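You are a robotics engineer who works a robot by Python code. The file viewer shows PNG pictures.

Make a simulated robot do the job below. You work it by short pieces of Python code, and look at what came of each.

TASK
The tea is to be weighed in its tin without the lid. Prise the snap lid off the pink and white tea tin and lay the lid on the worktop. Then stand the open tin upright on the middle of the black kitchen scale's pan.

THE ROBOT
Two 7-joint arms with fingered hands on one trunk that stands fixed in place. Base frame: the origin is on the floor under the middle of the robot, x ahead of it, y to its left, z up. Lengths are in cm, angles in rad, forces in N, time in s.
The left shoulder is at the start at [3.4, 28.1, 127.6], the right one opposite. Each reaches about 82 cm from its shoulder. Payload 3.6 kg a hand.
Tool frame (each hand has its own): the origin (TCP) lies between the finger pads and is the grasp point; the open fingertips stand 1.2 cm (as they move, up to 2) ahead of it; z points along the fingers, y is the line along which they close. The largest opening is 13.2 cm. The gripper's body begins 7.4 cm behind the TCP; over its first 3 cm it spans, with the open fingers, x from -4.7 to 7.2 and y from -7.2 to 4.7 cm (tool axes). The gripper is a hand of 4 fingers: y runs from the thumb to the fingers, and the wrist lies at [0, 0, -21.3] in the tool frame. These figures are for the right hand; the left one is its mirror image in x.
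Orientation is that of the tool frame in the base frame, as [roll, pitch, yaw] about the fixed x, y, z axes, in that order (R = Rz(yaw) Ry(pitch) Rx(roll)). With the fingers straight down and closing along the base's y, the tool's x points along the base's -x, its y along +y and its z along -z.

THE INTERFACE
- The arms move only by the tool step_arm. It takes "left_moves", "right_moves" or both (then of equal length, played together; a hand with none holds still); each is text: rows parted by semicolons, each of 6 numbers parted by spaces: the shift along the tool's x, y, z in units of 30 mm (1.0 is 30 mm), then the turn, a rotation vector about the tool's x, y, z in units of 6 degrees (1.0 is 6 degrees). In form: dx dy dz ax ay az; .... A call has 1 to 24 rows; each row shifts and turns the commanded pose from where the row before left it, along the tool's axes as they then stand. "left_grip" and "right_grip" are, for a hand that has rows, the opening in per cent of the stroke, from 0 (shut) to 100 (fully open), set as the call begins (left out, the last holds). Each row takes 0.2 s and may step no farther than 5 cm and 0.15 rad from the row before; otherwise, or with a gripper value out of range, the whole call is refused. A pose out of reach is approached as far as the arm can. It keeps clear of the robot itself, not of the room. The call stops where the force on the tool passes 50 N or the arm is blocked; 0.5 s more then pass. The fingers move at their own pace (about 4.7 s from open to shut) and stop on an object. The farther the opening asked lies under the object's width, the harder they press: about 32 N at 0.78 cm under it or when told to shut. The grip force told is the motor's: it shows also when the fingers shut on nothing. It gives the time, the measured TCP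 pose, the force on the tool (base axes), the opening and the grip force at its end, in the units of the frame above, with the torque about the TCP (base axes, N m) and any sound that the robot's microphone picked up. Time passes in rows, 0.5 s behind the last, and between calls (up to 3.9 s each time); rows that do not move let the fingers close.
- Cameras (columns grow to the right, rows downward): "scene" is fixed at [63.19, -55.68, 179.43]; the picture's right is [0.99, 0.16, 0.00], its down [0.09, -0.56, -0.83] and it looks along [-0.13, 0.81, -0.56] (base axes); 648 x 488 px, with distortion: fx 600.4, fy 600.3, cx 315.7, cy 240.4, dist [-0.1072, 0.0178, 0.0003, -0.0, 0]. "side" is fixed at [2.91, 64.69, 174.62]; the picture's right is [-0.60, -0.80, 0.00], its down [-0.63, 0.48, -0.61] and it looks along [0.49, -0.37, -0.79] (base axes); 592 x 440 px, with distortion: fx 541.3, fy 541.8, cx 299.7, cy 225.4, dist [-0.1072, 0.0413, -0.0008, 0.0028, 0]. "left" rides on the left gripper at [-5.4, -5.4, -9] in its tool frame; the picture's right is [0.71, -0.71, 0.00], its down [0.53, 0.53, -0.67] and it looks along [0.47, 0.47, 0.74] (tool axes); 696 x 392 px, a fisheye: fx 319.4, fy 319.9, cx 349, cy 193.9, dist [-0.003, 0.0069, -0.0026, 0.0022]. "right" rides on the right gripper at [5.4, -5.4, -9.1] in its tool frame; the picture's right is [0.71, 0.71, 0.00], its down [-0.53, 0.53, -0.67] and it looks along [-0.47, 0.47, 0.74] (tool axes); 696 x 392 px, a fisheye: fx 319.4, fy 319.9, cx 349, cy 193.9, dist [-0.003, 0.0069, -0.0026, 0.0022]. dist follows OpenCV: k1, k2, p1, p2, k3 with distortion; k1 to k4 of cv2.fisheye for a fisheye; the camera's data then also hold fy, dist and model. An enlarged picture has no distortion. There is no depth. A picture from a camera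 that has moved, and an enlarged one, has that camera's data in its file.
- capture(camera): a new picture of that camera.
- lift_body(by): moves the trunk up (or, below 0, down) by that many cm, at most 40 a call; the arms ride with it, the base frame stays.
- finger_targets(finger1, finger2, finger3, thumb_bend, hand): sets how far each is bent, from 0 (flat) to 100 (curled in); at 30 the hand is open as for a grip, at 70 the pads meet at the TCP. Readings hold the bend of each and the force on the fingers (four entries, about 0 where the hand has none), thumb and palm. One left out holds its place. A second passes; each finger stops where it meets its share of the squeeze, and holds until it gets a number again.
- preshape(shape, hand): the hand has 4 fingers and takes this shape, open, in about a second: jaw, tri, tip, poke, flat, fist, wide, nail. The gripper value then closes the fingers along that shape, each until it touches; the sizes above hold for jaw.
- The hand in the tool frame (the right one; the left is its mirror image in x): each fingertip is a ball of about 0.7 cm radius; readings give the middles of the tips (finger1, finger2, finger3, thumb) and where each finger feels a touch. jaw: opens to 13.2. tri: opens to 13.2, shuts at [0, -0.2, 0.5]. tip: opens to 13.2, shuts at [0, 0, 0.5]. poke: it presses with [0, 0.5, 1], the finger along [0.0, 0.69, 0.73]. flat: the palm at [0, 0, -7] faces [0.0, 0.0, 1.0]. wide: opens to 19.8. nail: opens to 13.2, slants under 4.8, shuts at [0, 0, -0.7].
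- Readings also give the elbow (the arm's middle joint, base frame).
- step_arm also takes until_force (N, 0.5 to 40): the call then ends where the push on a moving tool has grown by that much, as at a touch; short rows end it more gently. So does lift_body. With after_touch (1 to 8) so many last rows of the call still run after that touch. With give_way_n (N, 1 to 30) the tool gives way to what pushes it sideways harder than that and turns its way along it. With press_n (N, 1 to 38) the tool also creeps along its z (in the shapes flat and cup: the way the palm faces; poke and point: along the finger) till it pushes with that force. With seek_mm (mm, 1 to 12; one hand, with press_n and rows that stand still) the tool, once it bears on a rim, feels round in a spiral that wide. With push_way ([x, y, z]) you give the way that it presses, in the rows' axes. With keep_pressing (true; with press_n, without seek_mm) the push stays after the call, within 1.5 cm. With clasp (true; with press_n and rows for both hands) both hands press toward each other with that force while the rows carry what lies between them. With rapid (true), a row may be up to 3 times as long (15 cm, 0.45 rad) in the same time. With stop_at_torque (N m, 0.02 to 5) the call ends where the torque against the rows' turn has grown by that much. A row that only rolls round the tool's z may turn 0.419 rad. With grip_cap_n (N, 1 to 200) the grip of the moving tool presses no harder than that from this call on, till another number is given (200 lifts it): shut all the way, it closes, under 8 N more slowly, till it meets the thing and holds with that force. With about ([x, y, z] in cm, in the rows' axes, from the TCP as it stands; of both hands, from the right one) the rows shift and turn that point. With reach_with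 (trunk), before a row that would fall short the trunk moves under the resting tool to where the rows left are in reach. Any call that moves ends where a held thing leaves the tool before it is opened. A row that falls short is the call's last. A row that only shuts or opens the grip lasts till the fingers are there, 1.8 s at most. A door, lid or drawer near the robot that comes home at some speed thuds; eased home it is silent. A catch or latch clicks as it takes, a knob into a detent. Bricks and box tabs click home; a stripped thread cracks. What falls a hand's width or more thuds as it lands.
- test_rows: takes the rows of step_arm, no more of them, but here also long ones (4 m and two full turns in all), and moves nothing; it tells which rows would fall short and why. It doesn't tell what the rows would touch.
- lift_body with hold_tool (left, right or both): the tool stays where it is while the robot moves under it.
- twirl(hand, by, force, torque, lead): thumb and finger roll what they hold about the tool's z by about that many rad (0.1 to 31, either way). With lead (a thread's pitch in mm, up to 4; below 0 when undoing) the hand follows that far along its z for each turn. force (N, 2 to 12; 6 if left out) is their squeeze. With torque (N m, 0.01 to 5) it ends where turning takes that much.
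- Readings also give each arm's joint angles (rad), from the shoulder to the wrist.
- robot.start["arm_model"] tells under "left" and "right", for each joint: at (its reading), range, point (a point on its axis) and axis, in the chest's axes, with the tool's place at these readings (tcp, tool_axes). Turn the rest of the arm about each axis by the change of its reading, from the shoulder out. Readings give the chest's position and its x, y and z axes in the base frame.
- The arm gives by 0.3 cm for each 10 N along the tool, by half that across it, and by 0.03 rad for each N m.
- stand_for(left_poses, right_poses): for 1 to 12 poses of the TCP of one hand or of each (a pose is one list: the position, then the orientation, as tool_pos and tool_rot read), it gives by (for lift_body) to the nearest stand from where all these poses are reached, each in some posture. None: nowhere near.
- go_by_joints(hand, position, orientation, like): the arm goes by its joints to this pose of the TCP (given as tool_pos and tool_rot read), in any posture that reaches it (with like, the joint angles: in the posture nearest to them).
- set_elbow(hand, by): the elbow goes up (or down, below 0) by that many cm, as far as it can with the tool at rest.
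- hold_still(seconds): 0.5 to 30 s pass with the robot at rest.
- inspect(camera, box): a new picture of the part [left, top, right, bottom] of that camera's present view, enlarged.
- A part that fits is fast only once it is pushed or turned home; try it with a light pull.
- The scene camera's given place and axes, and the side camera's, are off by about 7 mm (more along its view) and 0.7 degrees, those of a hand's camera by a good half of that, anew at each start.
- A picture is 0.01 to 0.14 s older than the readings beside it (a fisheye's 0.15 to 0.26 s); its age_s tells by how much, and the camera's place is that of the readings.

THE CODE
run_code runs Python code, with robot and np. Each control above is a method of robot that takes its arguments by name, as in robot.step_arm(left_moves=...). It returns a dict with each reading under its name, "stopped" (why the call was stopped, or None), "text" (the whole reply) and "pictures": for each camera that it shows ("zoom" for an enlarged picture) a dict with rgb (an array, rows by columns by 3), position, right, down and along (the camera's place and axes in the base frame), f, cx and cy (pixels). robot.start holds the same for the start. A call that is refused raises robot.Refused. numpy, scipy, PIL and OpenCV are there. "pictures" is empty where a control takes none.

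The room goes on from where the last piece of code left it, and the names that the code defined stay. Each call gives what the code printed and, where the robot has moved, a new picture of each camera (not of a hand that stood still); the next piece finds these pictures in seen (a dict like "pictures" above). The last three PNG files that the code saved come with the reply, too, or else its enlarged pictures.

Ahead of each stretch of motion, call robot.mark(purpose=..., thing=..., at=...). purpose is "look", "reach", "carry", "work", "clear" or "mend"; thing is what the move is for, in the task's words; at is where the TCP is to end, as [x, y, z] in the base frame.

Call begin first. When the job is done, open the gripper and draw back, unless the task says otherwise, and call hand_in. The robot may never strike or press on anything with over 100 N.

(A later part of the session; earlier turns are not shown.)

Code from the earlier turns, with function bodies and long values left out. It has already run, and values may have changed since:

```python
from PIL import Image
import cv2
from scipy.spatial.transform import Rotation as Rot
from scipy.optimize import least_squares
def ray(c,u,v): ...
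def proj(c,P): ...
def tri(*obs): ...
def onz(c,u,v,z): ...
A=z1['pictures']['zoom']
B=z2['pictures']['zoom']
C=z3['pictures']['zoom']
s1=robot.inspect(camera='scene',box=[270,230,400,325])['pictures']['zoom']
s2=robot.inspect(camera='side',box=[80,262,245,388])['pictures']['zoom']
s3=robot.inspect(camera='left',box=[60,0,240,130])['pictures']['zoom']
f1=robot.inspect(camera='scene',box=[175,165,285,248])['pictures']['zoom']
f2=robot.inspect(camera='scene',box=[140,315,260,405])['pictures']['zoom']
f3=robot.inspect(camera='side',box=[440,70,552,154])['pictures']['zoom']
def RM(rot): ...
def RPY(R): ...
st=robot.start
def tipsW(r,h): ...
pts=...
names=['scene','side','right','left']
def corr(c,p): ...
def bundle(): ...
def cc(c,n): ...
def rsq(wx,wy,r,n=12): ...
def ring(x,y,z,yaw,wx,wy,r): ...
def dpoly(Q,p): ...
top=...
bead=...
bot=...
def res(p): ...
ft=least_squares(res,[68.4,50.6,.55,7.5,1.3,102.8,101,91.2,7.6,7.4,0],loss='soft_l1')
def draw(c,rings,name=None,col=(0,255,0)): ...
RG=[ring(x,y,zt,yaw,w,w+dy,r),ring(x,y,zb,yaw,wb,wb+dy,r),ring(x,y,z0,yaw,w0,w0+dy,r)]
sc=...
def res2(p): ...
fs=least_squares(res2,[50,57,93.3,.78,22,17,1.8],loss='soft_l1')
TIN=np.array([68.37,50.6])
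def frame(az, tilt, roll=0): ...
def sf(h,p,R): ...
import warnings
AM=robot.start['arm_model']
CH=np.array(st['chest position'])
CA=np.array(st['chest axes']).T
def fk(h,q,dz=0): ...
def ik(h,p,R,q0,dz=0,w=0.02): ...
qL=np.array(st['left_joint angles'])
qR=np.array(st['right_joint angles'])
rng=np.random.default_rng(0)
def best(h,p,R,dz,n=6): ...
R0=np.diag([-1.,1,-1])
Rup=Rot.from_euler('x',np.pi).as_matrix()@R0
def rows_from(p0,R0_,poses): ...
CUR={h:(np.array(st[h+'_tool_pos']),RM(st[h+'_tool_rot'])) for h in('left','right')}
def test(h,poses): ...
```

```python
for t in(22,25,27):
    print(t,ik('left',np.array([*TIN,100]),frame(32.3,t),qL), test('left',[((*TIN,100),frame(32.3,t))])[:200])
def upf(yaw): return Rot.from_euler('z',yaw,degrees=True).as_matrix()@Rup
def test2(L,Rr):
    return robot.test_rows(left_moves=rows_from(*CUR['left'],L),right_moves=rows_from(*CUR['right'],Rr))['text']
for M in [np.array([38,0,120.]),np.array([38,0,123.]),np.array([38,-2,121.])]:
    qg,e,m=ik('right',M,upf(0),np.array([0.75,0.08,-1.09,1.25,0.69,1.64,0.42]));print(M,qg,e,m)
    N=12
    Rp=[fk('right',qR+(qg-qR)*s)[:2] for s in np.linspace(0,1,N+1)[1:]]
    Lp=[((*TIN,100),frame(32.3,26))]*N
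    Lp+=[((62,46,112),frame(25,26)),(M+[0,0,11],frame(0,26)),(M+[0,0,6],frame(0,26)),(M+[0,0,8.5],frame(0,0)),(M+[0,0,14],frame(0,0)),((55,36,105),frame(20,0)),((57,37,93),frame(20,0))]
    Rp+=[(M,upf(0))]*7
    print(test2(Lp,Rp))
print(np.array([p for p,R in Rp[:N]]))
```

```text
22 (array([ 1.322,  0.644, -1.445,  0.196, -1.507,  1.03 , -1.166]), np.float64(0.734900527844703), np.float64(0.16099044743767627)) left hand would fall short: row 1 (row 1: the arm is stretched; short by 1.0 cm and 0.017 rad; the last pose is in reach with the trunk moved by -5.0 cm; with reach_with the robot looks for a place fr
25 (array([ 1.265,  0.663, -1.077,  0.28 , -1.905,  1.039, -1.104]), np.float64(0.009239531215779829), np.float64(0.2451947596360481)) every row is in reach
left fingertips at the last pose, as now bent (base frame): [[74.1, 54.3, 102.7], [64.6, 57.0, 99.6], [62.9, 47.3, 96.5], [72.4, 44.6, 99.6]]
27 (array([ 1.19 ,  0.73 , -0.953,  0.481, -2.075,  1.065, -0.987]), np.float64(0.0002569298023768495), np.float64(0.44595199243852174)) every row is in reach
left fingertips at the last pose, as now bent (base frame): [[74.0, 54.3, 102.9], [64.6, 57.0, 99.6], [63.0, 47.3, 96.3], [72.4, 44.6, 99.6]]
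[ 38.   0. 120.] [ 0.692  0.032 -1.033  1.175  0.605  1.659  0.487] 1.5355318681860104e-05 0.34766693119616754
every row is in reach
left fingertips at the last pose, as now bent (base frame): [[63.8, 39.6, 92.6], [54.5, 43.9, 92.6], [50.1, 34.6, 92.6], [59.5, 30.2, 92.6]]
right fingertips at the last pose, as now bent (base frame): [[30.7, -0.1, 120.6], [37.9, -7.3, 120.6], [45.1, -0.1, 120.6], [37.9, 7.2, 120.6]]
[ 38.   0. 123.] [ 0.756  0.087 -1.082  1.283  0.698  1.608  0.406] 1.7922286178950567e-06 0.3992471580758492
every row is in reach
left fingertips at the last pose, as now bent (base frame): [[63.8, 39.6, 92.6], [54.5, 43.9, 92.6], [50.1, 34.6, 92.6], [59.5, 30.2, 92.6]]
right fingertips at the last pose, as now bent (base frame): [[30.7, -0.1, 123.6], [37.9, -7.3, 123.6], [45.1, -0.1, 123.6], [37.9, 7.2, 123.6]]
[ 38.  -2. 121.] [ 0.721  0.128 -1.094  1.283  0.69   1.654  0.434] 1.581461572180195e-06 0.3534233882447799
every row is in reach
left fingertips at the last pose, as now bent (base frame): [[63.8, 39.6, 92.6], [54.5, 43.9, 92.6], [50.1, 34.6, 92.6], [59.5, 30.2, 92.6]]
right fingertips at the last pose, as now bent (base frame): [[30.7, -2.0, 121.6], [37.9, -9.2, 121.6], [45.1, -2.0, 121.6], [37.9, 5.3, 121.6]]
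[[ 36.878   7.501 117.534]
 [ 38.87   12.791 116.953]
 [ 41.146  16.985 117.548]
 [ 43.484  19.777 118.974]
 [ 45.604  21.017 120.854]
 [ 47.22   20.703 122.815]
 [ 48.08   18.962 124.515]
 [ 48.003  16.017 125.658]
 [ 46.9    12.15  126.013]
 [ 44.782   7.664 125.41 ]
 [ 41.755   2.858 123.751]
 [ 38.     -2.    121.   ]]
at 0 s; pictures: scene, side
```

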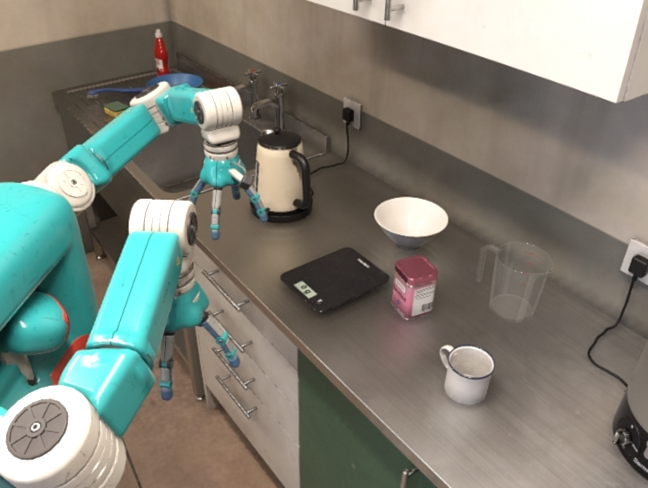

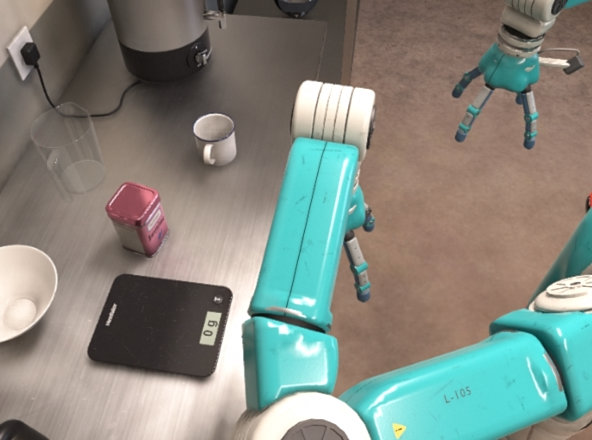

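```python
from scipy.spatial.transform import Slerp
def upd(r):
    for h in('left','right'):
        if h+'_tool_pos' in r: MEAS[h]=(np.array(r[h+'_tool_pos']),RM(r[h+'_tool_rot']))
MEAS=dict(CUR)
def ease(n,k=3):
    w=np.array([min(1,(i+1)/(k+1),(n-i)/(k+1)) for i in range(n)]);return np.cumsum(w)/w.sum()
def bez(P,s):
    P=[np.array(p,float) for p in P]
    while len(P)>1:P=[a+(b-a)*s for a,b in zip(P[:-1],P[1:])]
    return P[0]
def path(h,P,R1,n,k=3,rv=None):
    p0,R0_=CUR[h]
    if R1 is None:R1=R0_
    if rv is None: rv=Rot.from_matrix(R1@R0_.T).as_rotvec()
    o=[(bez([p0]+list(P),s),Rot.from_rotvec(rv*s).as_matrix()@R0_) for s in ease(n,k)]
    o[-1]=(o[-1][0],R1);return o
def show(r,hs=('left','right')):
    print('stopped:',r['stopped'],'clock',r.get('clock'))
    for k,v in r.items():
        if k in('text','pictures','stopped','clock','chest axes','trunk travel left (down, up)'):continue
        if k.startswith(('left','right')) and not k.startswith(hs):continue
        print(' ',k,v)
def go(L=None,Rr=None,dry=False,**kw):
    a={}
    if L is not None:a['left_moves']=rows_from(*CUR['left'],L)
    if Rr is not None:a['right_moves']=rows_from(*CUR['right'],Rr)
    t=robot.test_rows(**a)['text']
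    if dry or not t.startswith('every row'):
        print(t);assert dry;return
    r=robot.step_arm(**a,**kw);upd(r)
    for h,P in(('left',L),('right',Rr)):
        if P is not None:CUR[h]=(np.array(P[-1][0],float),P[-1][1]) if not r['stopped'] else MEAS[h]
    return r
RG_=frame(32.3,26);PG=np.array([*TIN,100.6]);PRE=PG-8*RG_[:,2]
M=np.array([38,0,121.])
Lp=path('left',[(52,42,119),PRE],RG_,24,4)
Rp=path('right',[(42,12,120),M],upf(0),24,2,rv=np.array([np.pi,0,0]))
q=qR.copy()
for p,R in Rp[1::2]:
    q,e,m=ik('right',p,R,q);print(q.round(2),round(e,2))
robot.mark(purpose='reach',thing='pink and white tea tin',at=[float(v) for v in PRE])
r=go(Lp,Rp);show(r)
```

```text
[ 1.65  0.45 -1.03  1.73  1.72 -1.66  0.07] 0.0
[ 1.5   0.52 -0.94  1.83  1.64 -1.46  0.03] 0.0
[ 1.33  0.57 -0.85  1.91  1.56 -1.24 -0.03] 0.0
[ 1.13  0.58 -0.78  1.96  1.52 -1.02 -0.14] 0.0
[ 0.92  0.54 -0.71  1.97  1.54 -0.82 -0.33] 0.0
[ 0.71  0.42 -0.61  1.93  1.69 -0.71 -0.67] 0.0
[ 0.51  0.2  -0.48  1.83  1.9  -0.76 -1.07] 0.0
[ 0.37 -0.02 -0.37  1.7   2.1  -0.91 -1.41] 0.0
[ 0.35 -0.06 -0.43  1.55  2.51 -0.98 -1.8 ] 0.0
[ 0.31 -0.24 -0.34  1.39  2.63 -1.22 -1.93] 0.0
[ 0.32 -0.37 -0.28  1.25  2.77 -1.43 -2.02] 0.0
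[ 0.3  -0.37 -0.29  1.27  2.83 -1.48 -2.03] 2.12
right hand would fall short: row 20, 22, 23, 24 (row 20: the arm would meet the robot's body; short by 0.5 cm and 0.087 rad; another posture of the arm reaches the last pose; with reach_with the robot looks for a place from which the rows are in reach)
left fingertips at the last pose, as now bent (base frame): [[71.1, 52.4, 110.6], [61.7, 55.1, 107.4], [60.0, 45.4, 104.2], [69.5, 42.7, 107.4]]
right fingertips at the last pose, as now bent (base frame): [[30.7, -0.1, 121.6], [37.9, -7.3, 121.6], [45.1, -0.1, 121.6], [37.9, 7.2, 121.6]]
Traceback (most recent call last):
  File "code10", line 44, in <module>
    r=go(Lp,Rp);show(r)
  File "code10", line 31, in go
    print(t);assert dry;return
                    ^^^
AssertionError
at 0 s; pictures: scene, side
```

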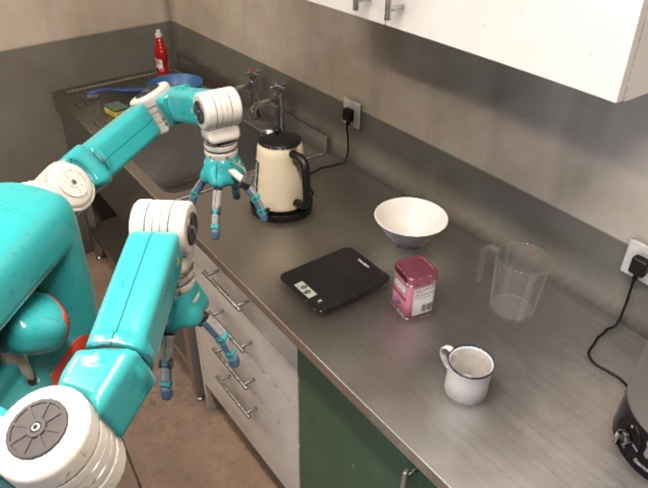

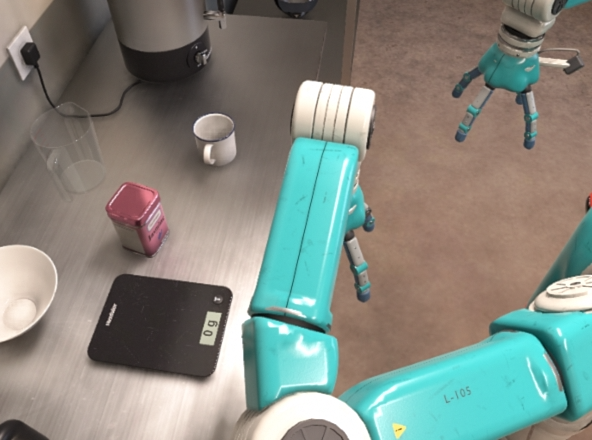

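```python
qg,e,m=ik('right',M,upf(0),np.array([0.75,0.08,-1.09,1.25,0.69,1.64,0.42]))
Rp=[fk('right',qR+(qg-qR)*s)[:2] for s in ease(24,1)];Rp[-1]=(M,upf(0))
prev=CUR['right'];mx=[]
for p,R in Rp: mx.append((np.linalg.norm(p-prev[0]),Rot.from_matrix(R@prev[1].T).magnitude()));prev=(p,R)
print(np.max(mx,0))
assert np.max(mx,0)[1]<.15
robot.mark(purpose='reach',thing='pink and white tea tin',at=[float(v) for v in PRE])
r=go(Lp,Rp);show(r)
```

```text
[3.468 0.158]
Traceback (most recent call last):
  File "code11", line 7, in <module>
    assert np.max(mx,0)[1]<.15
           ^^^^^^^^^^^^^^^^^^^
AssertionError
at 0 s; pictures: none, as the robot has not moved
```

```python
ss=np.linspace(0,1,200);F=[fk('right',qR+(qg-qR)*s)[1] for s in ss]
cum=np.concatenate([[0],np.cumsum([Rot.from_matrix(b@a.T).magnitude() for a,b in zip(F[:-1],F[1:])])]);print(cum[-1],cum[-1]/24)
Rp=[fk('right',qR+(qg-qR)*s)[:2] for s in np.interp(np.linspace(0,cum[-1],25)[1:],cum,ss)];Rp[-1]=(M,upf(0))
prev=CUR['right'];mx=[]
for p,R in Rp: mx.append((np.linalg.norm(p-prev[0]),Rot.from_matrix(R@prev[1].T).magnitude()));prev=(p,R)
print(np.max(mx,0))
assert np.max(mx,0)[1]<.15
robot.mark(purpose='reach',thing='pink and white tea tin',at=[float(v) for v in PRE])
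r=go(Lp,Rp);show(r)
```

```text
3.218952386942884 0.13412301612262018
[3.8   0.136]
stopped: None clock 6.6
  left_tool_pos [65.37, 48.84, 107.87]
  left_tool_rot [-3.139, 0.457, -2.576]
  left_contact_force [0.3, 0.8, 0.5]
  left_wrist_torque [-0.04, 0.02, 0.0]
  left_finger_gap 13.19
  left_grip_force 0.1
  left_shape jaw
  left_bend [30.0, 30.0, 30.0, 30.0]
  left_finger forces [0.1, 0.1, 0.0, 0.0, 0.1, 0.1]
  left_fingertips [[-7.34, 0.01, 0.5], [-0.01, 7.24, 0.48], [7.26, -0.08, 0.6], [0.02, -7.3, 0.48]]
  left_joint angles [1.159, 0.949, -0.86, 0.972, -2.119, 1.347, -0.784]
  left_elbow [28.67, 46.75, 124.79]
  right_tool_pos [38.01, -0.17, 121.04]
  right_tool_rot [-0.002, -0.002, 3.142]
  right_contact_force [0.3, -0.5, 0.2]
  right_wrist_torque [-0.01, 0.03, -0.01]
  right_finger_gap 13.23
  right_grip_force 0.0
  right_shape jaw
  right_bend [30.0, 30.0, 30.0, 30.0]
  right_finger forces [0.0, 0.0, 0.0, 0.0, 0.0, 0.0]
  right_fingertips [[7.23, 0.0, 0.51], [0.01, 7.21, 0.42], [-7.18, 0.07, 0.5], [0.02, -7.32, 0.48]]
  right_joint angles [0.723, 0.066, -1.068, 1.237, 0.656, 1.637, 0.442]
  right_elbow [24.02, -25.34, 104.12]
  left joints allow a turn about the tool's z of [2.269, -4.014]
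  right joints allow a turn about the tool's z of [2.793, -1.571]
  chest position [0.21, -0.04, 127.04]
at 7 s; pictures: scene, right, left, side
```

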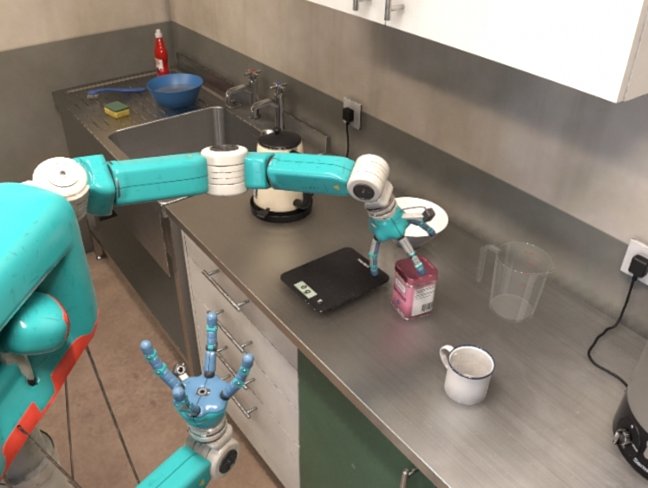

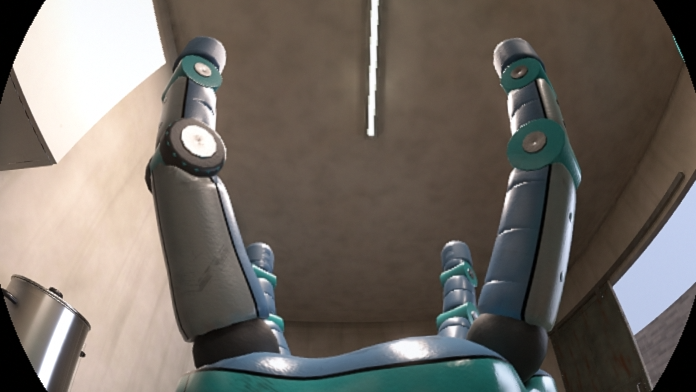

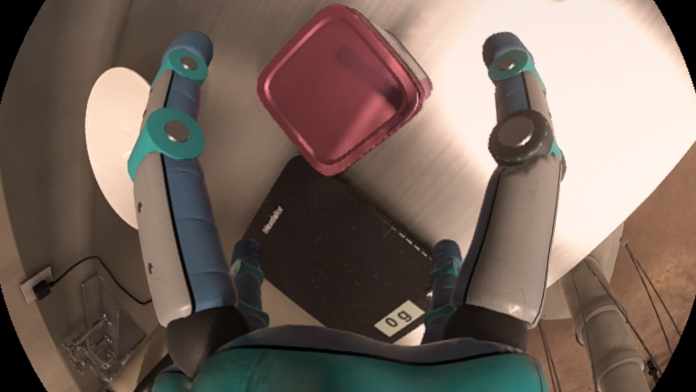

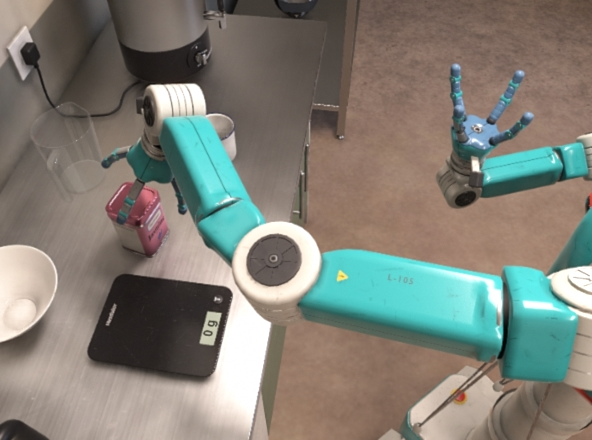

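```python
P1=dict(seen);r1=r
def camR(c): return np.stack([c['right'],c['down'],c['along']],1)
def corr(c,p):
    Rc=camR(c);Rn=Rc@Rot.from_rotvec(p[3:]).as_matrix();d=dict(c)
    d['position']=np.array(c['position'])+Rc@p[:3]
    d['right'],d['down'],d['along']=Rn.T
    return d
s=bundle();CP={n:s.x[6*i:6*i+6] for i,n in enumerate(names)}
L1=robot.inspect(camera='left',box=[245,0,445,190])['pictures']['zoom']
L2=robot.inspect(camera='left',box=[240,150,450,350])['pictures']['zoom']
g1=robot.inspect(camera='scene',box=[345,215,465,305])['pictures']['zoom']
draw(cc(L1,'left'),RG,'a.png');draw(cc(L2,'left'),[ring(*fs.x)],'b.png')
im=g1['rgb'].copy()
for u,v in proj(cc(g1,'scene'),tipsW(r,'left')): cv2.circle(im,(int(round(u)),int(round(v))),2,(0,255,0),-1);print(u,v)
Image.fromarray(im).save('c.png')
print(proj(cc(P1['left'],'left'),tipsW(r,'left')),proj(cc(P1['right'],'right'),tipsW(r,'right')))
```

```text
474.33495823998726 96.84648369362134
231.07666755319778 109.20254865159579
171.4720389552099 311.1022131503979
420.9056555564762 305.6897497231986
[[185.018  59.303]
 [246.056 256.963]
 [445.021 254.952]
 [503.006  59.804]] [[507.251  54.045]
 [450.379 254.227]
 [253.064 254.012]
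 [192.433  52.508]]
at 7 s; pictures: a.png, b.png, c.png
```

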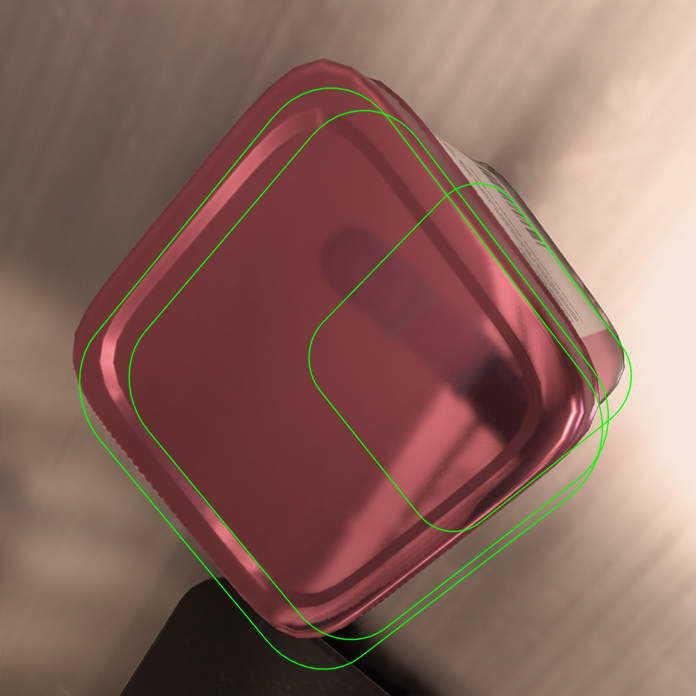

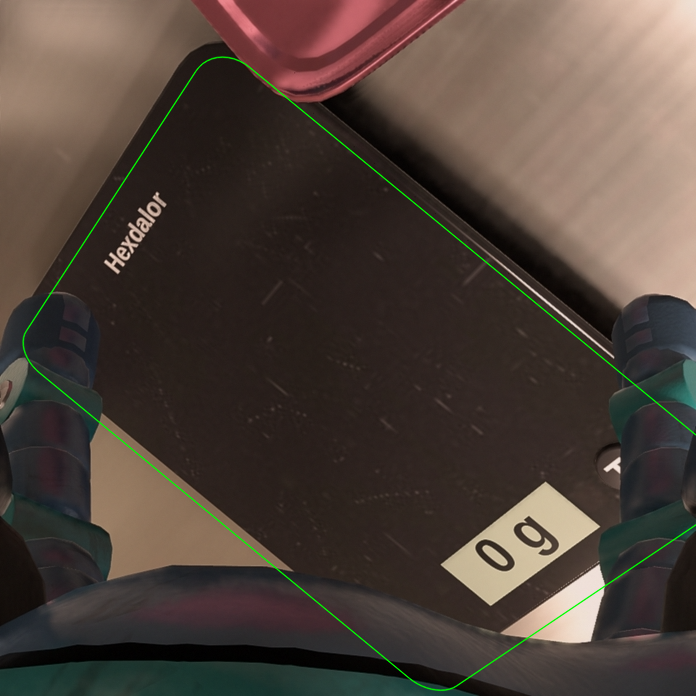

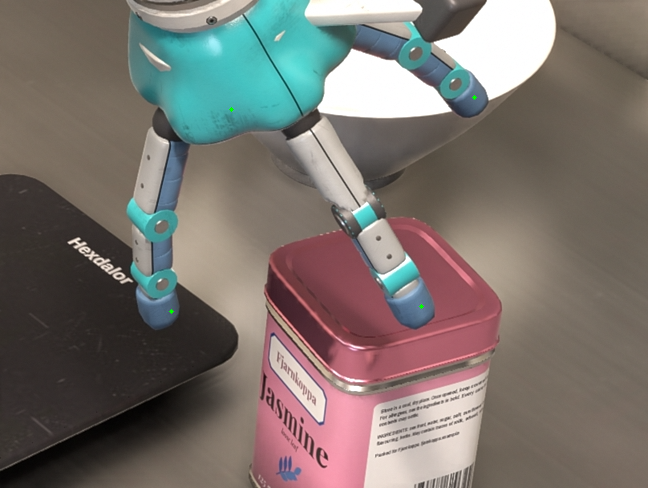

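```python
def tipV(r,h,i,o):
    t=np.array(r[h+'_fingertips'][i],float);u=t.copy();u[2]=0;u/=np.linalg.norm(u)
    return np.array(r[h+'_tool_pos'])+RM(r[h+'_tool_rot'])@(t+o[0]*u+[0,0,o[1]])
known2=[('scene',f1,(241,416),st,'left',3),('scene',f1,(523,314),st,'left',0),('scene',f1,(364,184),st,'left',1),
('scene',f2,(146,429),st,'right',3),('scene',f2,(511,252),st,'right',2),
('side',f3,(86,132),st,'right',2),('side',f3,(104,354),st,'right',1),('side',f3,(462,388),st,'right',0),('side',f3,(417,161),st,'right',3),
('scene',g1,(469,99),r1,'left',0),('scene',g1,(158,310),r1,'left',2),('scene',g1,(414,308),r1,'left',3),
('left',L2,(55,335),r1,'left',1),('left',L2,(656,337),r1,'left',2),('left',P1['left'],(192,52),r1,'left',0),('left',P1['left'],(503,52),r1,'left',3),
('right',P1['right'],(204,57),r1,'right',3),('right',P1['right'],(515,59),r1,'right',0),('right',P1['right'],(260,255),r1,'right',2),('right',P1['right'],(455,254),r1,'right',1)]
pts[5].append(('left',L2,(546,482)));pts[6].append(('left',L2,(599,525)));pts[7].append(('left',L2,(492,606)));pts[8].append(('left',L2,(441,565)))
pts[9].append(('left',L2,(112,270)));pts[10].append(('left',L2,(160,195)))
tinobs={'top':[('scene',A,top[0][1]),('side',B,top[1][1]),('left',L1,[(323,60),(283,80),(200,172),(130,256),(85,315),(74,365),(95,420),(170,515),(240,595)])],
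 'bead':[('scene',A,bead[0][1]),('side',B,bead[1][1]),('right',C,bead[2][1]),('left',L1,[(385,86),(440,150),(520,260),(590,365),(580,445),(470,535),(350,622)])],
 'bot':[('scene',A,bot[0][1]),('side',B,bot[1][1]),('right',C,bot[2][1]),('left',L1,[(490,165),(550,240),(612,325),(624,365)])]}
scobs=[('scene',s1,sc[0][1]),('side',s2,sc[1][1]),('left',s3,sc[2][1]),('left',L2,[(185,62),(110,178),(45,278),(120,432),(200,496),(280,559)])]
def dpolys(Q,P):
    a=Q[:-1][None];d=(Q[1:]-Q[:-1])[None];p=np.array(P,float)[:,None]
    t=np.clip(((p-a)*d).sum(2)/((d*d).sum(2)+1e-9),0,1);v=p-(a+t[...,None]*d);n=np.linalg.norm(v,axis=2);i=n.argmin(1);k=np.arange(len(P))
    return n[k,i]*np.sign(d[0,i,0]*v[k,i,1]-d[0,i,1]*v[k,i,0])
def resall(x):
    P={n:x[6*i:6*i+6] for i,n in enumerate(names)};r=[]
    o=x[24:26];tn=x[26:37];scl=x[37:44];W=x[44:].reshape(-1,3)
    for n in names:
        k=1 if n in('scene','side') else .55
        r+=list(P[n][:3]/(.5*k))+list(P[n][3:]/(.008*k))
    r+=list((o-[.2,-.2])/.3)+[tn[10]/.01]
    for n,c,uv,rr,h,i in known2:
        oo,d=ray(corr(c,P[n]),*uv);r+=list(np.cross(tipV(rr,h,i,o)-oo,d)/.12)
    for w_,ob in zip(W,pts):
        for n,c,uv in ob:
            oo,d=ray(corr(c,P[n]),*uv);r+=list(np.cross(w_-oo,d)/.08)
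    X,Y,yaw,w,rad,zt,zb,z0,wb,w0,dy=tn
    for k,z,ww in(('top',zt,w),('bead',zb,wb),('bot',z0,w0)):
        for n,c,L in tinobs[k]:
            c2=corr(c,P[n]);dep=(np.array([X,Y,z])-c2['position'])@c2['along']
            r+=list(dpolys(proj(c2,ring(X,Y,z,yaw,ww,ww,rad+(ww-w)/2)),L)*dep/c['f']/.1)
    for n,c,L in scobs:
        c2=corr(c,P[n]);dep=(scl[:3]-c2['position'])@c2['along']
        r+=list(dpolys(proj(c2,ring(*scl)),L)*dep/c['f']/.2)
    return np.array(r)
x0=np.concatenate([s.x[:24],[.2,-.2],ft.x,fs.x,s.x[24:]])
sa=least_squares(resall,x0,max_nfev=15);X=sa.x
sd=np.sqrt(np.diag(np.linalg.inv(sa.jac.T@sa.jac)))
print(sa.cost,len(sa.fun));print(X[:24].reshape(4,6));print(X[24:26]);print('tin',X[26:37],sd[26:37]);print('scale',X[37:44]);print(X[44:].reshape(-1,3))
CP={n:X[6*i:6*i+6] for i,n in enumerate(names)}
x,y,yaw,w,rad,zt,zb,z0,wb,w0,dy=X[26:37]
RG=[ring(x,y,zt,yaw,w,w,rad),ring(x,y,zb,yaw,wb,wb,rad),ring(x,y,z0,yaw,w0,w0,rad)]
draw(cc(L1,'left'),RG,'a.png');
```

```text
34.663235889485264 327
[[-0.35  -0.391 -0.372  0.006  0.004 -0.007]
 [ 0.191  0.271 -0.107 -0.     0.009  0.004]
 [-0.51  -0.073 -0.309 -0.001  0.001  0.005]
 [ 0.031  0.093 -0.21   0.002  0.004 -0.002]]
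[0.089 0.087]
tin [ 68.76   50.942   0.554   7.62    1.47  102.47  100.925  91.056   7.722   7.515  -0.   ] [0.073 0.083 0.01  0.052 0.088 0.174 0.177 0.196 0.079 0.092 0.01 ]
scale [50.268 57.291 92.681  0.784 21.89  16.873  2.261]
[[ 68.797  50.955 102.481]
 [ 65.737  48.918  93.823]
 [ 65.679  49.047  98.6  ]
 [ 66.381  48.006  91.651]
 [ 48.087  47.403  93.123]
 [ 47.17   49.991  92.837]
 [ 45.457  48.301  92.793]
 [ 41.18   52.479  92.799]
 [ 42.923  54.241  92.793]
 [ 55.183  65.054  92.861]
 [ 58.057  62.257  92.795]]
at 7 s; pictures: a.png
```

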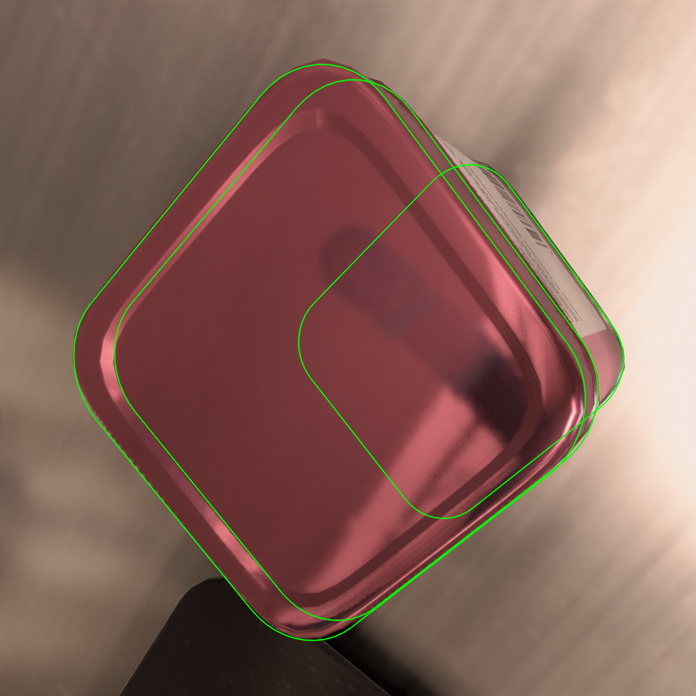

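```python
TIN=np.array([68.76,50.94]);ZT=102.5;ZW=90.9;SC=np.array([50.27,57.3,92.8])
RG_=frame(31.8,28);PG=np.array([*TIN,100.3])
print(ik('left',PG,RG_,np.array(r['left_joint angles'])))
def mark(p,t,at): robot.mark(purpose=p,thing=t,at=[round(float(v),2) for v in at])
def stay(h,n): return [CUR[h]]*n
mark('reach','pink and white tea tin',PG)
r=go(path('left',[PG],RG_,8,2),left_grip=90);show(r,('left',))
assert not r['stopped'] and np.linalg.norm(r['left_contact_force'])<3
r=go(stay('left',2),left_grip=0,grip_cap_n=16);show(r,('left',))
```

```text
(array([ 1.187,  0.714, -0.884,  0.453, -2.134,  1.056, -1.02 ]), np.float64(9.289266116890174e-05), np.float64(0.41838992845661443))
stopped: None clock 8.6
  left_tool_pos [68.77, 50.96, 100.23]
  left_tool_rot [-3.142, 0.486, -2.587]
  left_contact_force [0.3, -0.8, 0.0]
  left_wrist_torque [0.03, -0.01, 0.01]
  left_finger_gap 11.65
  left_grip_force 0.1
  left_shape jaw
  left_bend [34.0, 34.0, 34.0, 35.0]
  left_finger forces [0.0, 0.1, 0.1, 0.0, 0.1, 0.0]
  left_fingertips [[-6.52, -0.01, 0.58], [-0.04, 6.48, 0.56], [6.48, 0.0, 0.51], [-0.01, -6.7, 0.49]]
  left_joint angles [1.18, 0.735, -0.895, 0.499, -2.131, 1.07, -0.995]
  left_elbow [31.88, 41.18, 122.28]
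  left joints allow a turn about the tool's z of [1.92, -4.014]
  chest position [0.22, -0.04, 127.04]
stopped: None clock 12.4
  left_tool_pos [68.86, 50.96, 100.41]
  left_tool_rot [3.139, 0.486, -2.589]
  left_contact_force [-1.1, -1.5, -0.3]
  left_mean force [-0.21, -0.12, 0.03]
  left_wrist_torque [0.0, 0.15, 0.03]
  left_finger_gap 7.32
  left_grip_force 16.1
  left_shape jaw
  left_bend [45.0, 50.0, 46.0, 48.0]
  left_finger forces [13.6, 14.9, 12.2, 0.0, 14.7, 0.0]
  left_fingertips [[-4.8, 0.07, 0.49], [-0.03, 3.95, 0.62], [4.73, 0.0, 0.46], [0.07, -4.13, 0.51]]
  left_touch [[-4.47, 0.07, 0.29], [0.02, 3.66, 0.51], [4.27, 0.05, 0.72], [-0.09, -4.04, -0.34]]
  left_joint angles [1.192, 0.723, -0.895, 0.468, -2.128, 1.068, -1.012]
  left_elbow [31.97, 40.77, 122.51]
  left joints allow a turn about the tool's z of [1.92, -4.014]
  chest position [0.22, -0.03, 127.04]
at 12 s; pictures: scene, left, side
```

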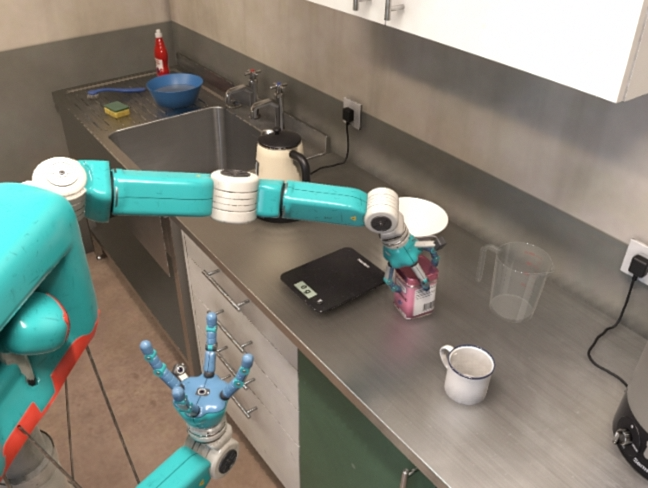

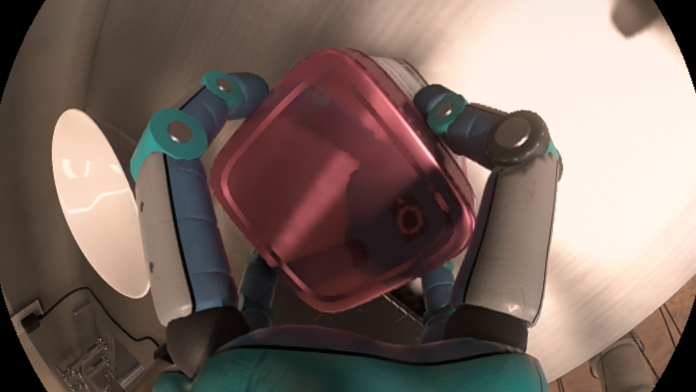

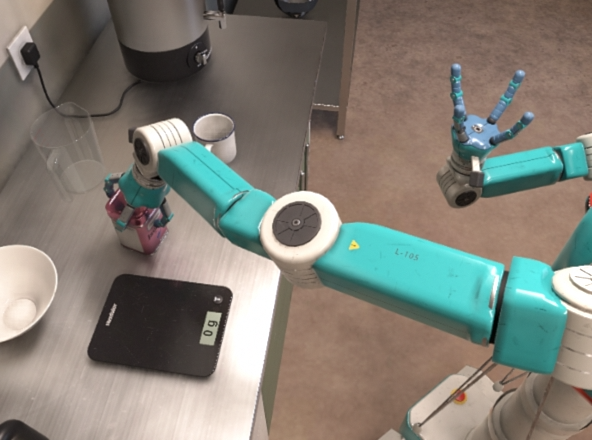

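```python
P2=dict(seen);r2=r
RH=frame(0,28)
PA=np.array([38,-0.1,134.])
mark('carry','pink and white tea tin, to the right hand',PA)
Lp=path('left',[(67,49.5,122),(46,20,138),PA],RH,24,5)
print(np.array([p for p,R in Lp]))
r=go(Lp);show(r)
```

```text
[[ 68.709  50.896 100.87 ]
 [ 68.582  50.769 102.001]
 [ 68.327  50.485 103.677]
 [ 67.874  49.939 105.869]
 [ 67.139  49.    108.537]
 [ 66.03   47.522 111.622]
 [ 64.7    45.693 114.569]
 [ 63.177  43.544 117.365]
 [ 61.489  41.11  119.997]
 [ 59.665  38.422 122.453]
 [ 57.733  35.514 124.721]
 [ 55.72   32.418 126.787]
 [ 53.656  29.166 128.64 ]
 [ 51.568  25.793 130.267]
 [ 49.484  22.33  131.656]
 [ 47.433  18.81  132.793]
 [ 45.444  15.266 133.666]
 [ 43.543  11.731 134.264]
 [ 41.76    8.237 134.573]
 [ 40.384   5.381 134.601]
 [ 39.366   3.146 134.467]
 [ 38.658   1.506 134.274]
 [ 38.214   0.431 134.101]
 [ 38.     -0.1   134.   ]]
stopped: None clock 18.4
  left_tool_pos [37.83, -0.08, 133.93]
  left_tool_rot [3.141, 0.485, 3.141]
  left_contact_force [-0.4, 0.7, -2.9]
  left_wrist_torque [0.04, 0.0, 0.0]
  left_finger_gap 7.25
  left_grip_force 16.3
  left_shape jaw
  left_bend [46.0, 50.0, 46.0, 48.0]
  left_finger forces [13.5, 15.2, 11.9, 0.0, 15.0, 0.1]
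  left_fingertips [[-4.72, 0.01, 0.45], [-0.03, 3.95, 0.62], [4.59, 0.11, 0.46], [0.07, -4.13, 0.51]]
  left_touch [[-4.4, 0.04, 0.27], [0.0, 3.57, 0.49], [4.28, 0.04, 0.71], [-0.12, -4.02, -0.26]]
  left_joint angles [2.107, 0.585, -1.124, 1.749, -1.438, 1.749, 0.073]
  left_elbow [29.17, 28.24, 147.6]
  right_tool_pos [37.89, -0.14, 121.08]
  right_tool_rot [-0.002, -0.002, 3.142]
  right_contact_force [0.0, 0.0, -0.3]
  right_wrist_torque [0.01, -0.03, 0.02]
  right_finger_gap 13.23
  right_grip_force 0.0
  right_shape jaw
  right_bend [30.0, 30.0, 30.0, 30.0]
  right_finger forces [0.1, 0.1, 0.1, 0.1, 0.0, 0.0]
  right_fingertips [[7.23, 0.0, 0.51], [0.01, 7.21, 0.42], [-7.18, 0.07, 0.5], [0.02, -7.32, 0.48]]
  right_joint angles [0.721, 0.068, -1.068, 1.243, 0.656, 1.634, 0.44]
  right_elbow [23.98, -25.09, 104.3]
  left joints allow a turn about the tool's z of [2.967, -2.967]
  chest position [0.21, -0.04, 127.05]
at 18 s; pictures: scene, left, side
```

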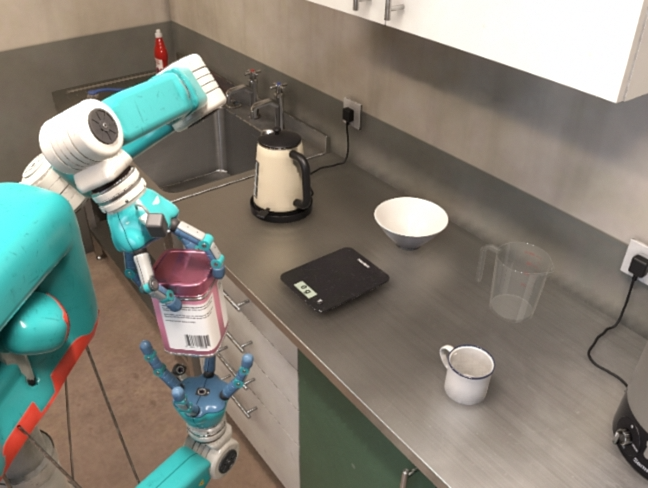

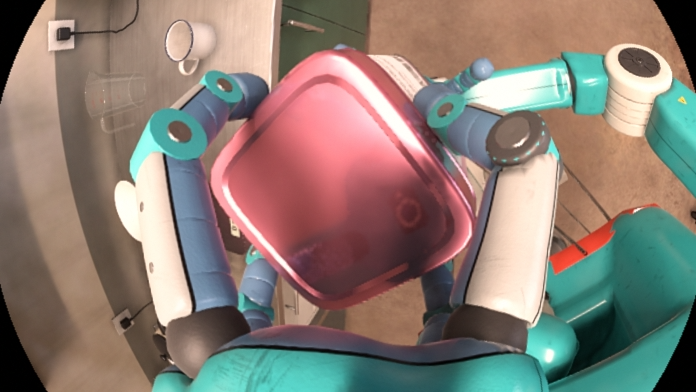

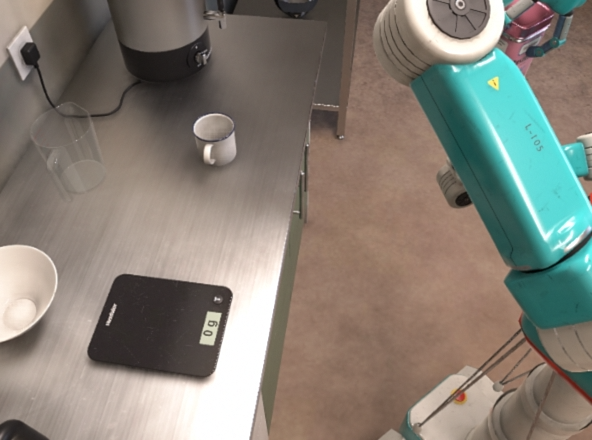

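```python
r3=r
def tinrings(c,R,lid=True):
    # c: middle of the lid's top, R: tin axes
    L=[(0,7.62),(-1.55,7.72)] if lid else []
    return [ring(0,0,z,0,w,w,1.45)@R.T+c for z,w in L+[(-11.42,7.5)]]
pg,Rg=np.array(r2['left_tool_pos']),RM(r2['left_tool_rot'])
cT=Rg.T@(np.array([*TIN,102.47])-pg);RT=Rg.T@Rot.from_euler('z',.554).as_matrix()
p,R=MEAS['left'];tc=p+R@cT;tR=R@RT;print(tc,RPY(tR))
a=robot.inspect(camera='scene',box=[110,235,270,385])['pictures']['zoom']
b=robot.capture(camera='right')['pictures']['right']
c=robot.inspect(camera='left',box=[195,35,495,325])['pictures']['zoom']
T=tinrings(tc,tR)
draw(cc(a,'scene'),T,'a.png');draw(cc(b,'right'),T,'b.png');draw(cc(c,'left'),T,'c.png');
```

```text
[ 37.737  -0.041 135.99 ] [-0.002  0.001 -0.   ]
at 18 s; pictures: a.png, b.png, c.png
```

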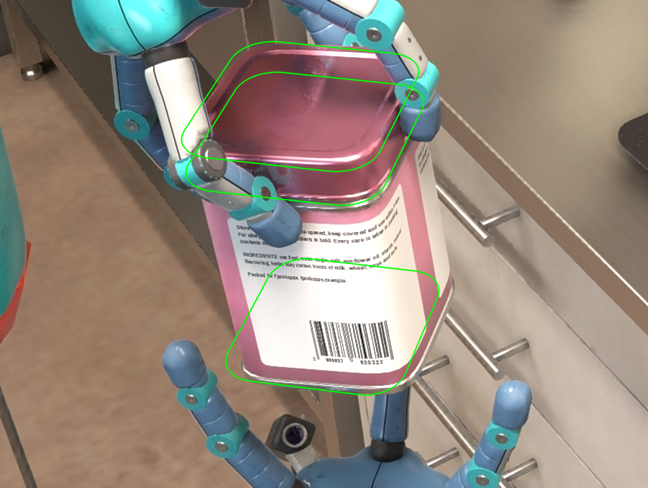

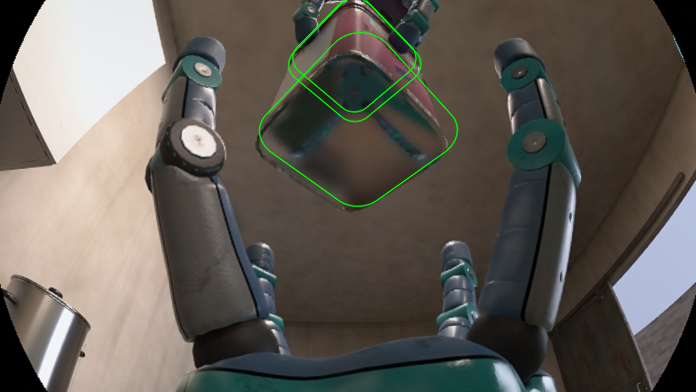

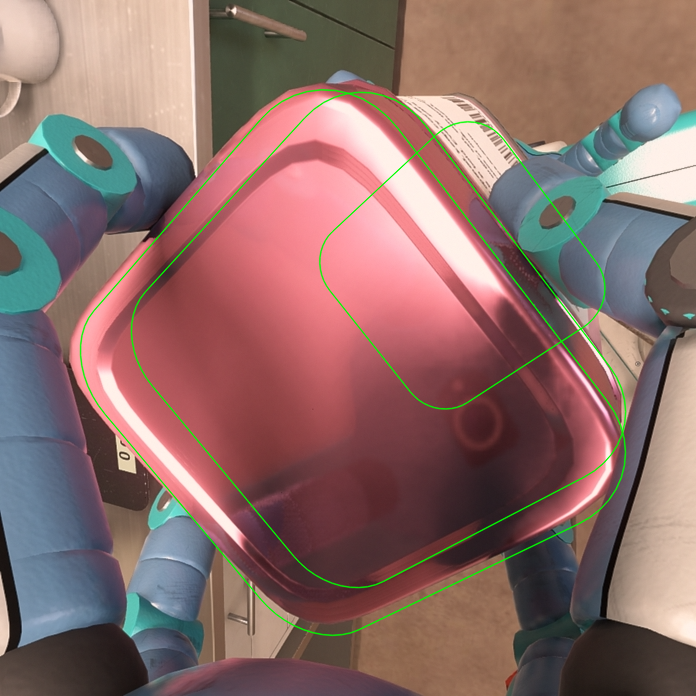

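```python
def fit_tin(obs,c0,R0_):
    def f(x):
        T=tinrings(c0+x[:3],Rot.from_rotvec(x[3:]).as_matrix()@R0_);o=[]
        for cam,k,L in obs:
            dep=np.linalg.norm(T[k].mean(0)-cam['position'])
            o+=list(dpolys(proj(cam,T[k]),L)*dep/cam['f'])
        return np.array(o+list(x[:3]*.03)+list(x[3:]*.3))
    s_=least_squares(f,np.zeros(6));print('rms',np.sqrt((s_.fun**2).mean()))
    return c0+s_.x[:3],Rot.from_rotvec(s_.x[3:]).as_matrix()@R0_
ca,cb,cl=cc(a,'scene'),cc(b,'right'),cc(c,'left')
tc2,tR2=fit_tin([(ca,0,[(215,88),(240,56),(275,45),(330,48),(260,164),(330,169),(370,158),(392,125)]),
(ca,2,[(250,382),(300,388),(380,394),(412,380),(435,335),(453,290)]),
(cb,2,[(257,146),(270,122),(300,87),(325,60),(350,53),(385,65),(420,102),(447,138),(425,168),(385,196),(350,211),(315,196),(280,172)]),
(cl,0,[(72,360),(90,305),(200,175),(270,102),(100,420),(200,540),(260,600),(320,625),(420,592),(540,535),(605,498)]),
(cl,2,[(440,96),(475,102),(515,150)])],tc,tR)
print(tc2,np.degrees(RPY(tR2)),tc2-11.42*tR2[:,2])
```

```text
rms 0.07988642564034129
[ 37.785  -0.069 136.035] [-1.03  -3.295 -0.189] [ 38.441  -0.276 124.636]
at 18 s; pictures: none, as the robot has not moved
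```

```python
p,R=MEAS['left'];cT=R.T@(tc2-p);RT=R.T@tR2
pr=MEAS['right'][0]
TOP=np.array([pr[0],pr[1],128.95])
Rn=RT.T;pn=TOP-Rn@cT
off=CUR['left'][0]-p;print(off,pn)
mark('carry','pink and white tea tin, into the right hand',pn)
r=go(path('left',[pn+off*.5],Rn,8,2),stay('right',8),right_grip=72);show(r)
assert not r['stopped']
mark('reach','body of the tea tin, to hold it',pr)
r=go(None,stay('right',2),right_grip=0);show(r)
```

```text
[ 0.17 -0.02  0.07] [ 37.814  -0.113 126.846]
stopped: None clock 20.5
  left_tool_pos [37.91, -0.04, 126.84]
  left_tool_rot [3.123, 0.43, 3.136]
  left_contact_force [0.7, -0.5, -2.3]
  left_wrist_torque [0.0, 0.01, -0.01]
  left_finger_gap 7.26
  left_grip_force 15.8
  left_shape jaw
  left_bend [46.0, 50.0, 46.0, 48.0]
  left_finger forces [13.3, 15.0, 12.0, 0.1, 14.3, 0.0]
  left_fingertips [[-4.72, 0.01, 0.45], [-0.03, 3.95, 0.62], [4.59, 0.11, 0.46], [0.07, -4.13, 0.51]]
  left_touch [[-4.44, -0.01, 0.31], [0.02, 3.62, 0.47], [4.29, -0.01, 0.69], [-0.04, -4.03, -0.34]]
  left_joint angles [1.998, 0.555, -1.19, 1.852, -1.496, 1.681, 0.157]
  left_elbow [31.7, 28.34, 144.3]
  right_tool_pos [37.89, -0.12, 121.09]
  right_tool_rot [-0.002, -0.002, 3.142]
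  right_contact_force [0.1, -0.2, -0.1]
  right_wrist_torque [-0.04, 0.0, 0.03]
  right_finger_gap 9.48
  right_grip_force 0.1
  right_shape jaw
  right_bend [42.0, 41.0, 41.0, 41.0]
  right_finger forces [0.0, 0.1, 0.1, 0.0, 0.0, 0.0]
  right_fingertips [[5.36, 0.04, 0.6], [-0.03, 5.34, 0.55], [-5.49, -0.01, 0.48], [-0.05, -5.42, 0.51]]
  right_joint angles [0.721, 0.068, -1.068, 1.243, 0.656, 1.634, 0.44]
  right_elbow [23.98, -25.09, 104.3]
  left joints allow a turn about the tool's z of [3.142, -2.793]
  right joints allow a turn about the tool's z of [2.793, -1.571]
  chest position [0.21, -0.03, 127.05]
stopped: None clock 23.6
  left_tool_pos [37.92, 0.06, 126.8]
  left_tool_rot [3.123, 0.428, 3.136]
  left_contact_force [1.3, -0.4, -5.0]
  left_mean force [-0.01, 0.04, -3.07]
  left_wrist_torque [-0.03, 0.07, 0.02]
  left_finger_gap 7.29
  left_grip_force 16.0
  left_shape jaw
  left_bend [46.0, 50.0, 46.0, 48.0]
  left_finger forces [13.3, 14.9, 12.5, 0.1, 12.5, 0.0]
  left_fingertips [[-4.72, 0.01, 0.45], [-0.03, 3.95, 0.62], [4.59, 0.11, 0.46], [0.07, -4.13, 0.51]]
  left_touch [[-4.42, 0.03, 0.34], [0.01, 3.64, 0.48], [4.21, 0.0, 0.62], [-0.08, -4.05, -0.33]]
  left_joint angles [1.998, 0.555, -1.192, 1.852, -1.496, 1.679, 0.157]
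  left_elbow [31.66, 28.28, 144.35]
  right_tool_pos [37.92, -0.14, 121.05]
  right_tool_rot [-0.002, 0.0, 3.142]
  right_contact_force [0.3, 0.5, 2.6]
  right_mean force [-0.02, 0.01, 0.75]
  right_wrist_torque [0.0, -0.07, -0.03]
  right_finger_gap 6.72
  right_grip_force 32.2
  right_shape jaw
  right_bend [50.0, 50.0, 50.0, 49.0]
  right_finger forces [28.2, 28.8, 28.6, 0.0, 30.0, 0.1]
  right_fingertips [[3.98, 0.0, 0.46], [-0.05, 3.96, 0.4], [-3.95, 0.04, 0.59], [0.03, -3.99, 0.49]]
  right_touch [[3.6, 0.0, 0.53], [-0.02, 3.77, 0.32], [-3.7, 0.05, 0.56], [0.08, -3.69, 0.55]]
  right_joint angles [0.721, 0.068, -1.068, 1.239, 0.654, 1.635, 0.44]
  right_elbow [23.98, -25.09, 104.3]
  right joints allow a turn about the tool's z of [2.793, -1.571]
  chest position [0.22, -0.04, 127.05]
at 24 s; pictures: scene, right, left, side
```

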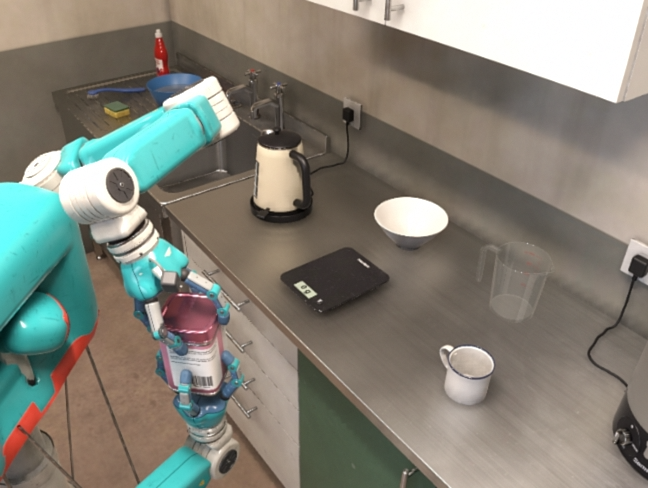

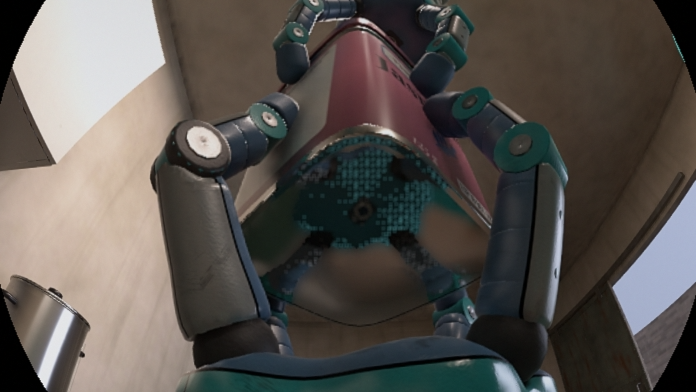

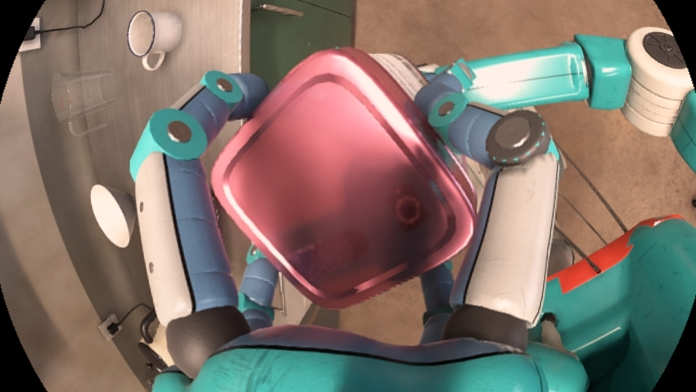

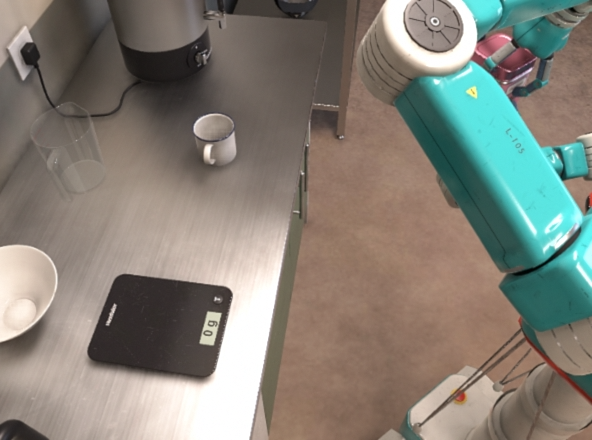

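```python
RV=frame(0,0);PL=np.array([37.98,-0.12,128.58])
mark('reach','snap lid of the tea tin',PL)
r=go(stay('left',4)+path('left',[PL],RV,7,2),left_grip=78);show(r)
r4=r
a=robot.inspect(camera='scene',box=[120,275,270,410])['pictures']['zoom']
b=robot.inspect(camera='right',box=[260,0,470,150])['pictures']['zoom']
c=robot.inspect(camera='left',box=[195,25,505,315])['pictures']['zoom']
T=tinrings(TOP,np.eye(3))
draw(cc(a,'scene'),T,'a.png');draw(cc(b,'right'),T,'b.png');draw(cc(c,'left'),T,'c.png');
```

```text
stopped: None clock 27.3
  left_tool_pos [37.89, -0.06, 128.5]
  left_tool_rot [3.139, -0.003, 3.137]
  left_contact_force [-0.1, 1.1, 0.4]
  left_wrist_torque [-0.01, 0.02, 0.01]
  left_finger_gap 10.17
  left_grip_force 0.0
  left_shape jaw
  left_bend [39.0, 39.0, 39.0, 40.0]
  left_finger forces [0.0, 0.1, 0.0, 0.0, 0.1, 0.0]
  left_fingertips [[-5.85, 0.01, 0.54], [0.01, 5.79, 0.61], [5.85, -0.02, 0.45], [0.06, -5.81, 0.46]]
  left_joint angles [1.976, 0.524, -1.18, 1.496, -1.133, 1.752, -0.112]
  left_elbow [32.27, 27.52, 143.53]
  right_tool_pos [37.99, -0.2, 121.01]
  right_tool_rot [-0.002, -0.002, 3.142]
  right_contact_force [-0.1, 0.0, 0.3]
  right_wrist_torque [-0.01, -0.01, -0.01]
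  right_finger_gap 6.71
  right_grip_force 31.8
  right_shape jaw
  right_bend [50.0, 50.0, 50.0, 49.0]
  right_finger forces [28.4, 29.0, 28.9, 0.1, 30.6, 0.0]
  right_fingertips [[3.98, 0.0, 0.46], [-0.05, 3.96, 0.4], [-3.95, 0.04, 0.59], [0.03, -3.99, 0.49]]
  right_touch [[3.64, -0.01, 0.45], [0.11, 3.7, 0.51], [-3.77, 0.04, 0.49], [0.04, -3.63, 0.48]]
  right_joint angles [0.719, 0.066, -1.07, 1.232, 0.654, 1.642, 0.443]
  right_elbow [24.04, -25.16, 104.05]
  left joints allow a turn about the tool's z of [2.967, -4.014]
  chest position [0.25, -0.05, 127.05]
at 27 s; pictures: scene, left, side, a.png, b.png, c.png
```

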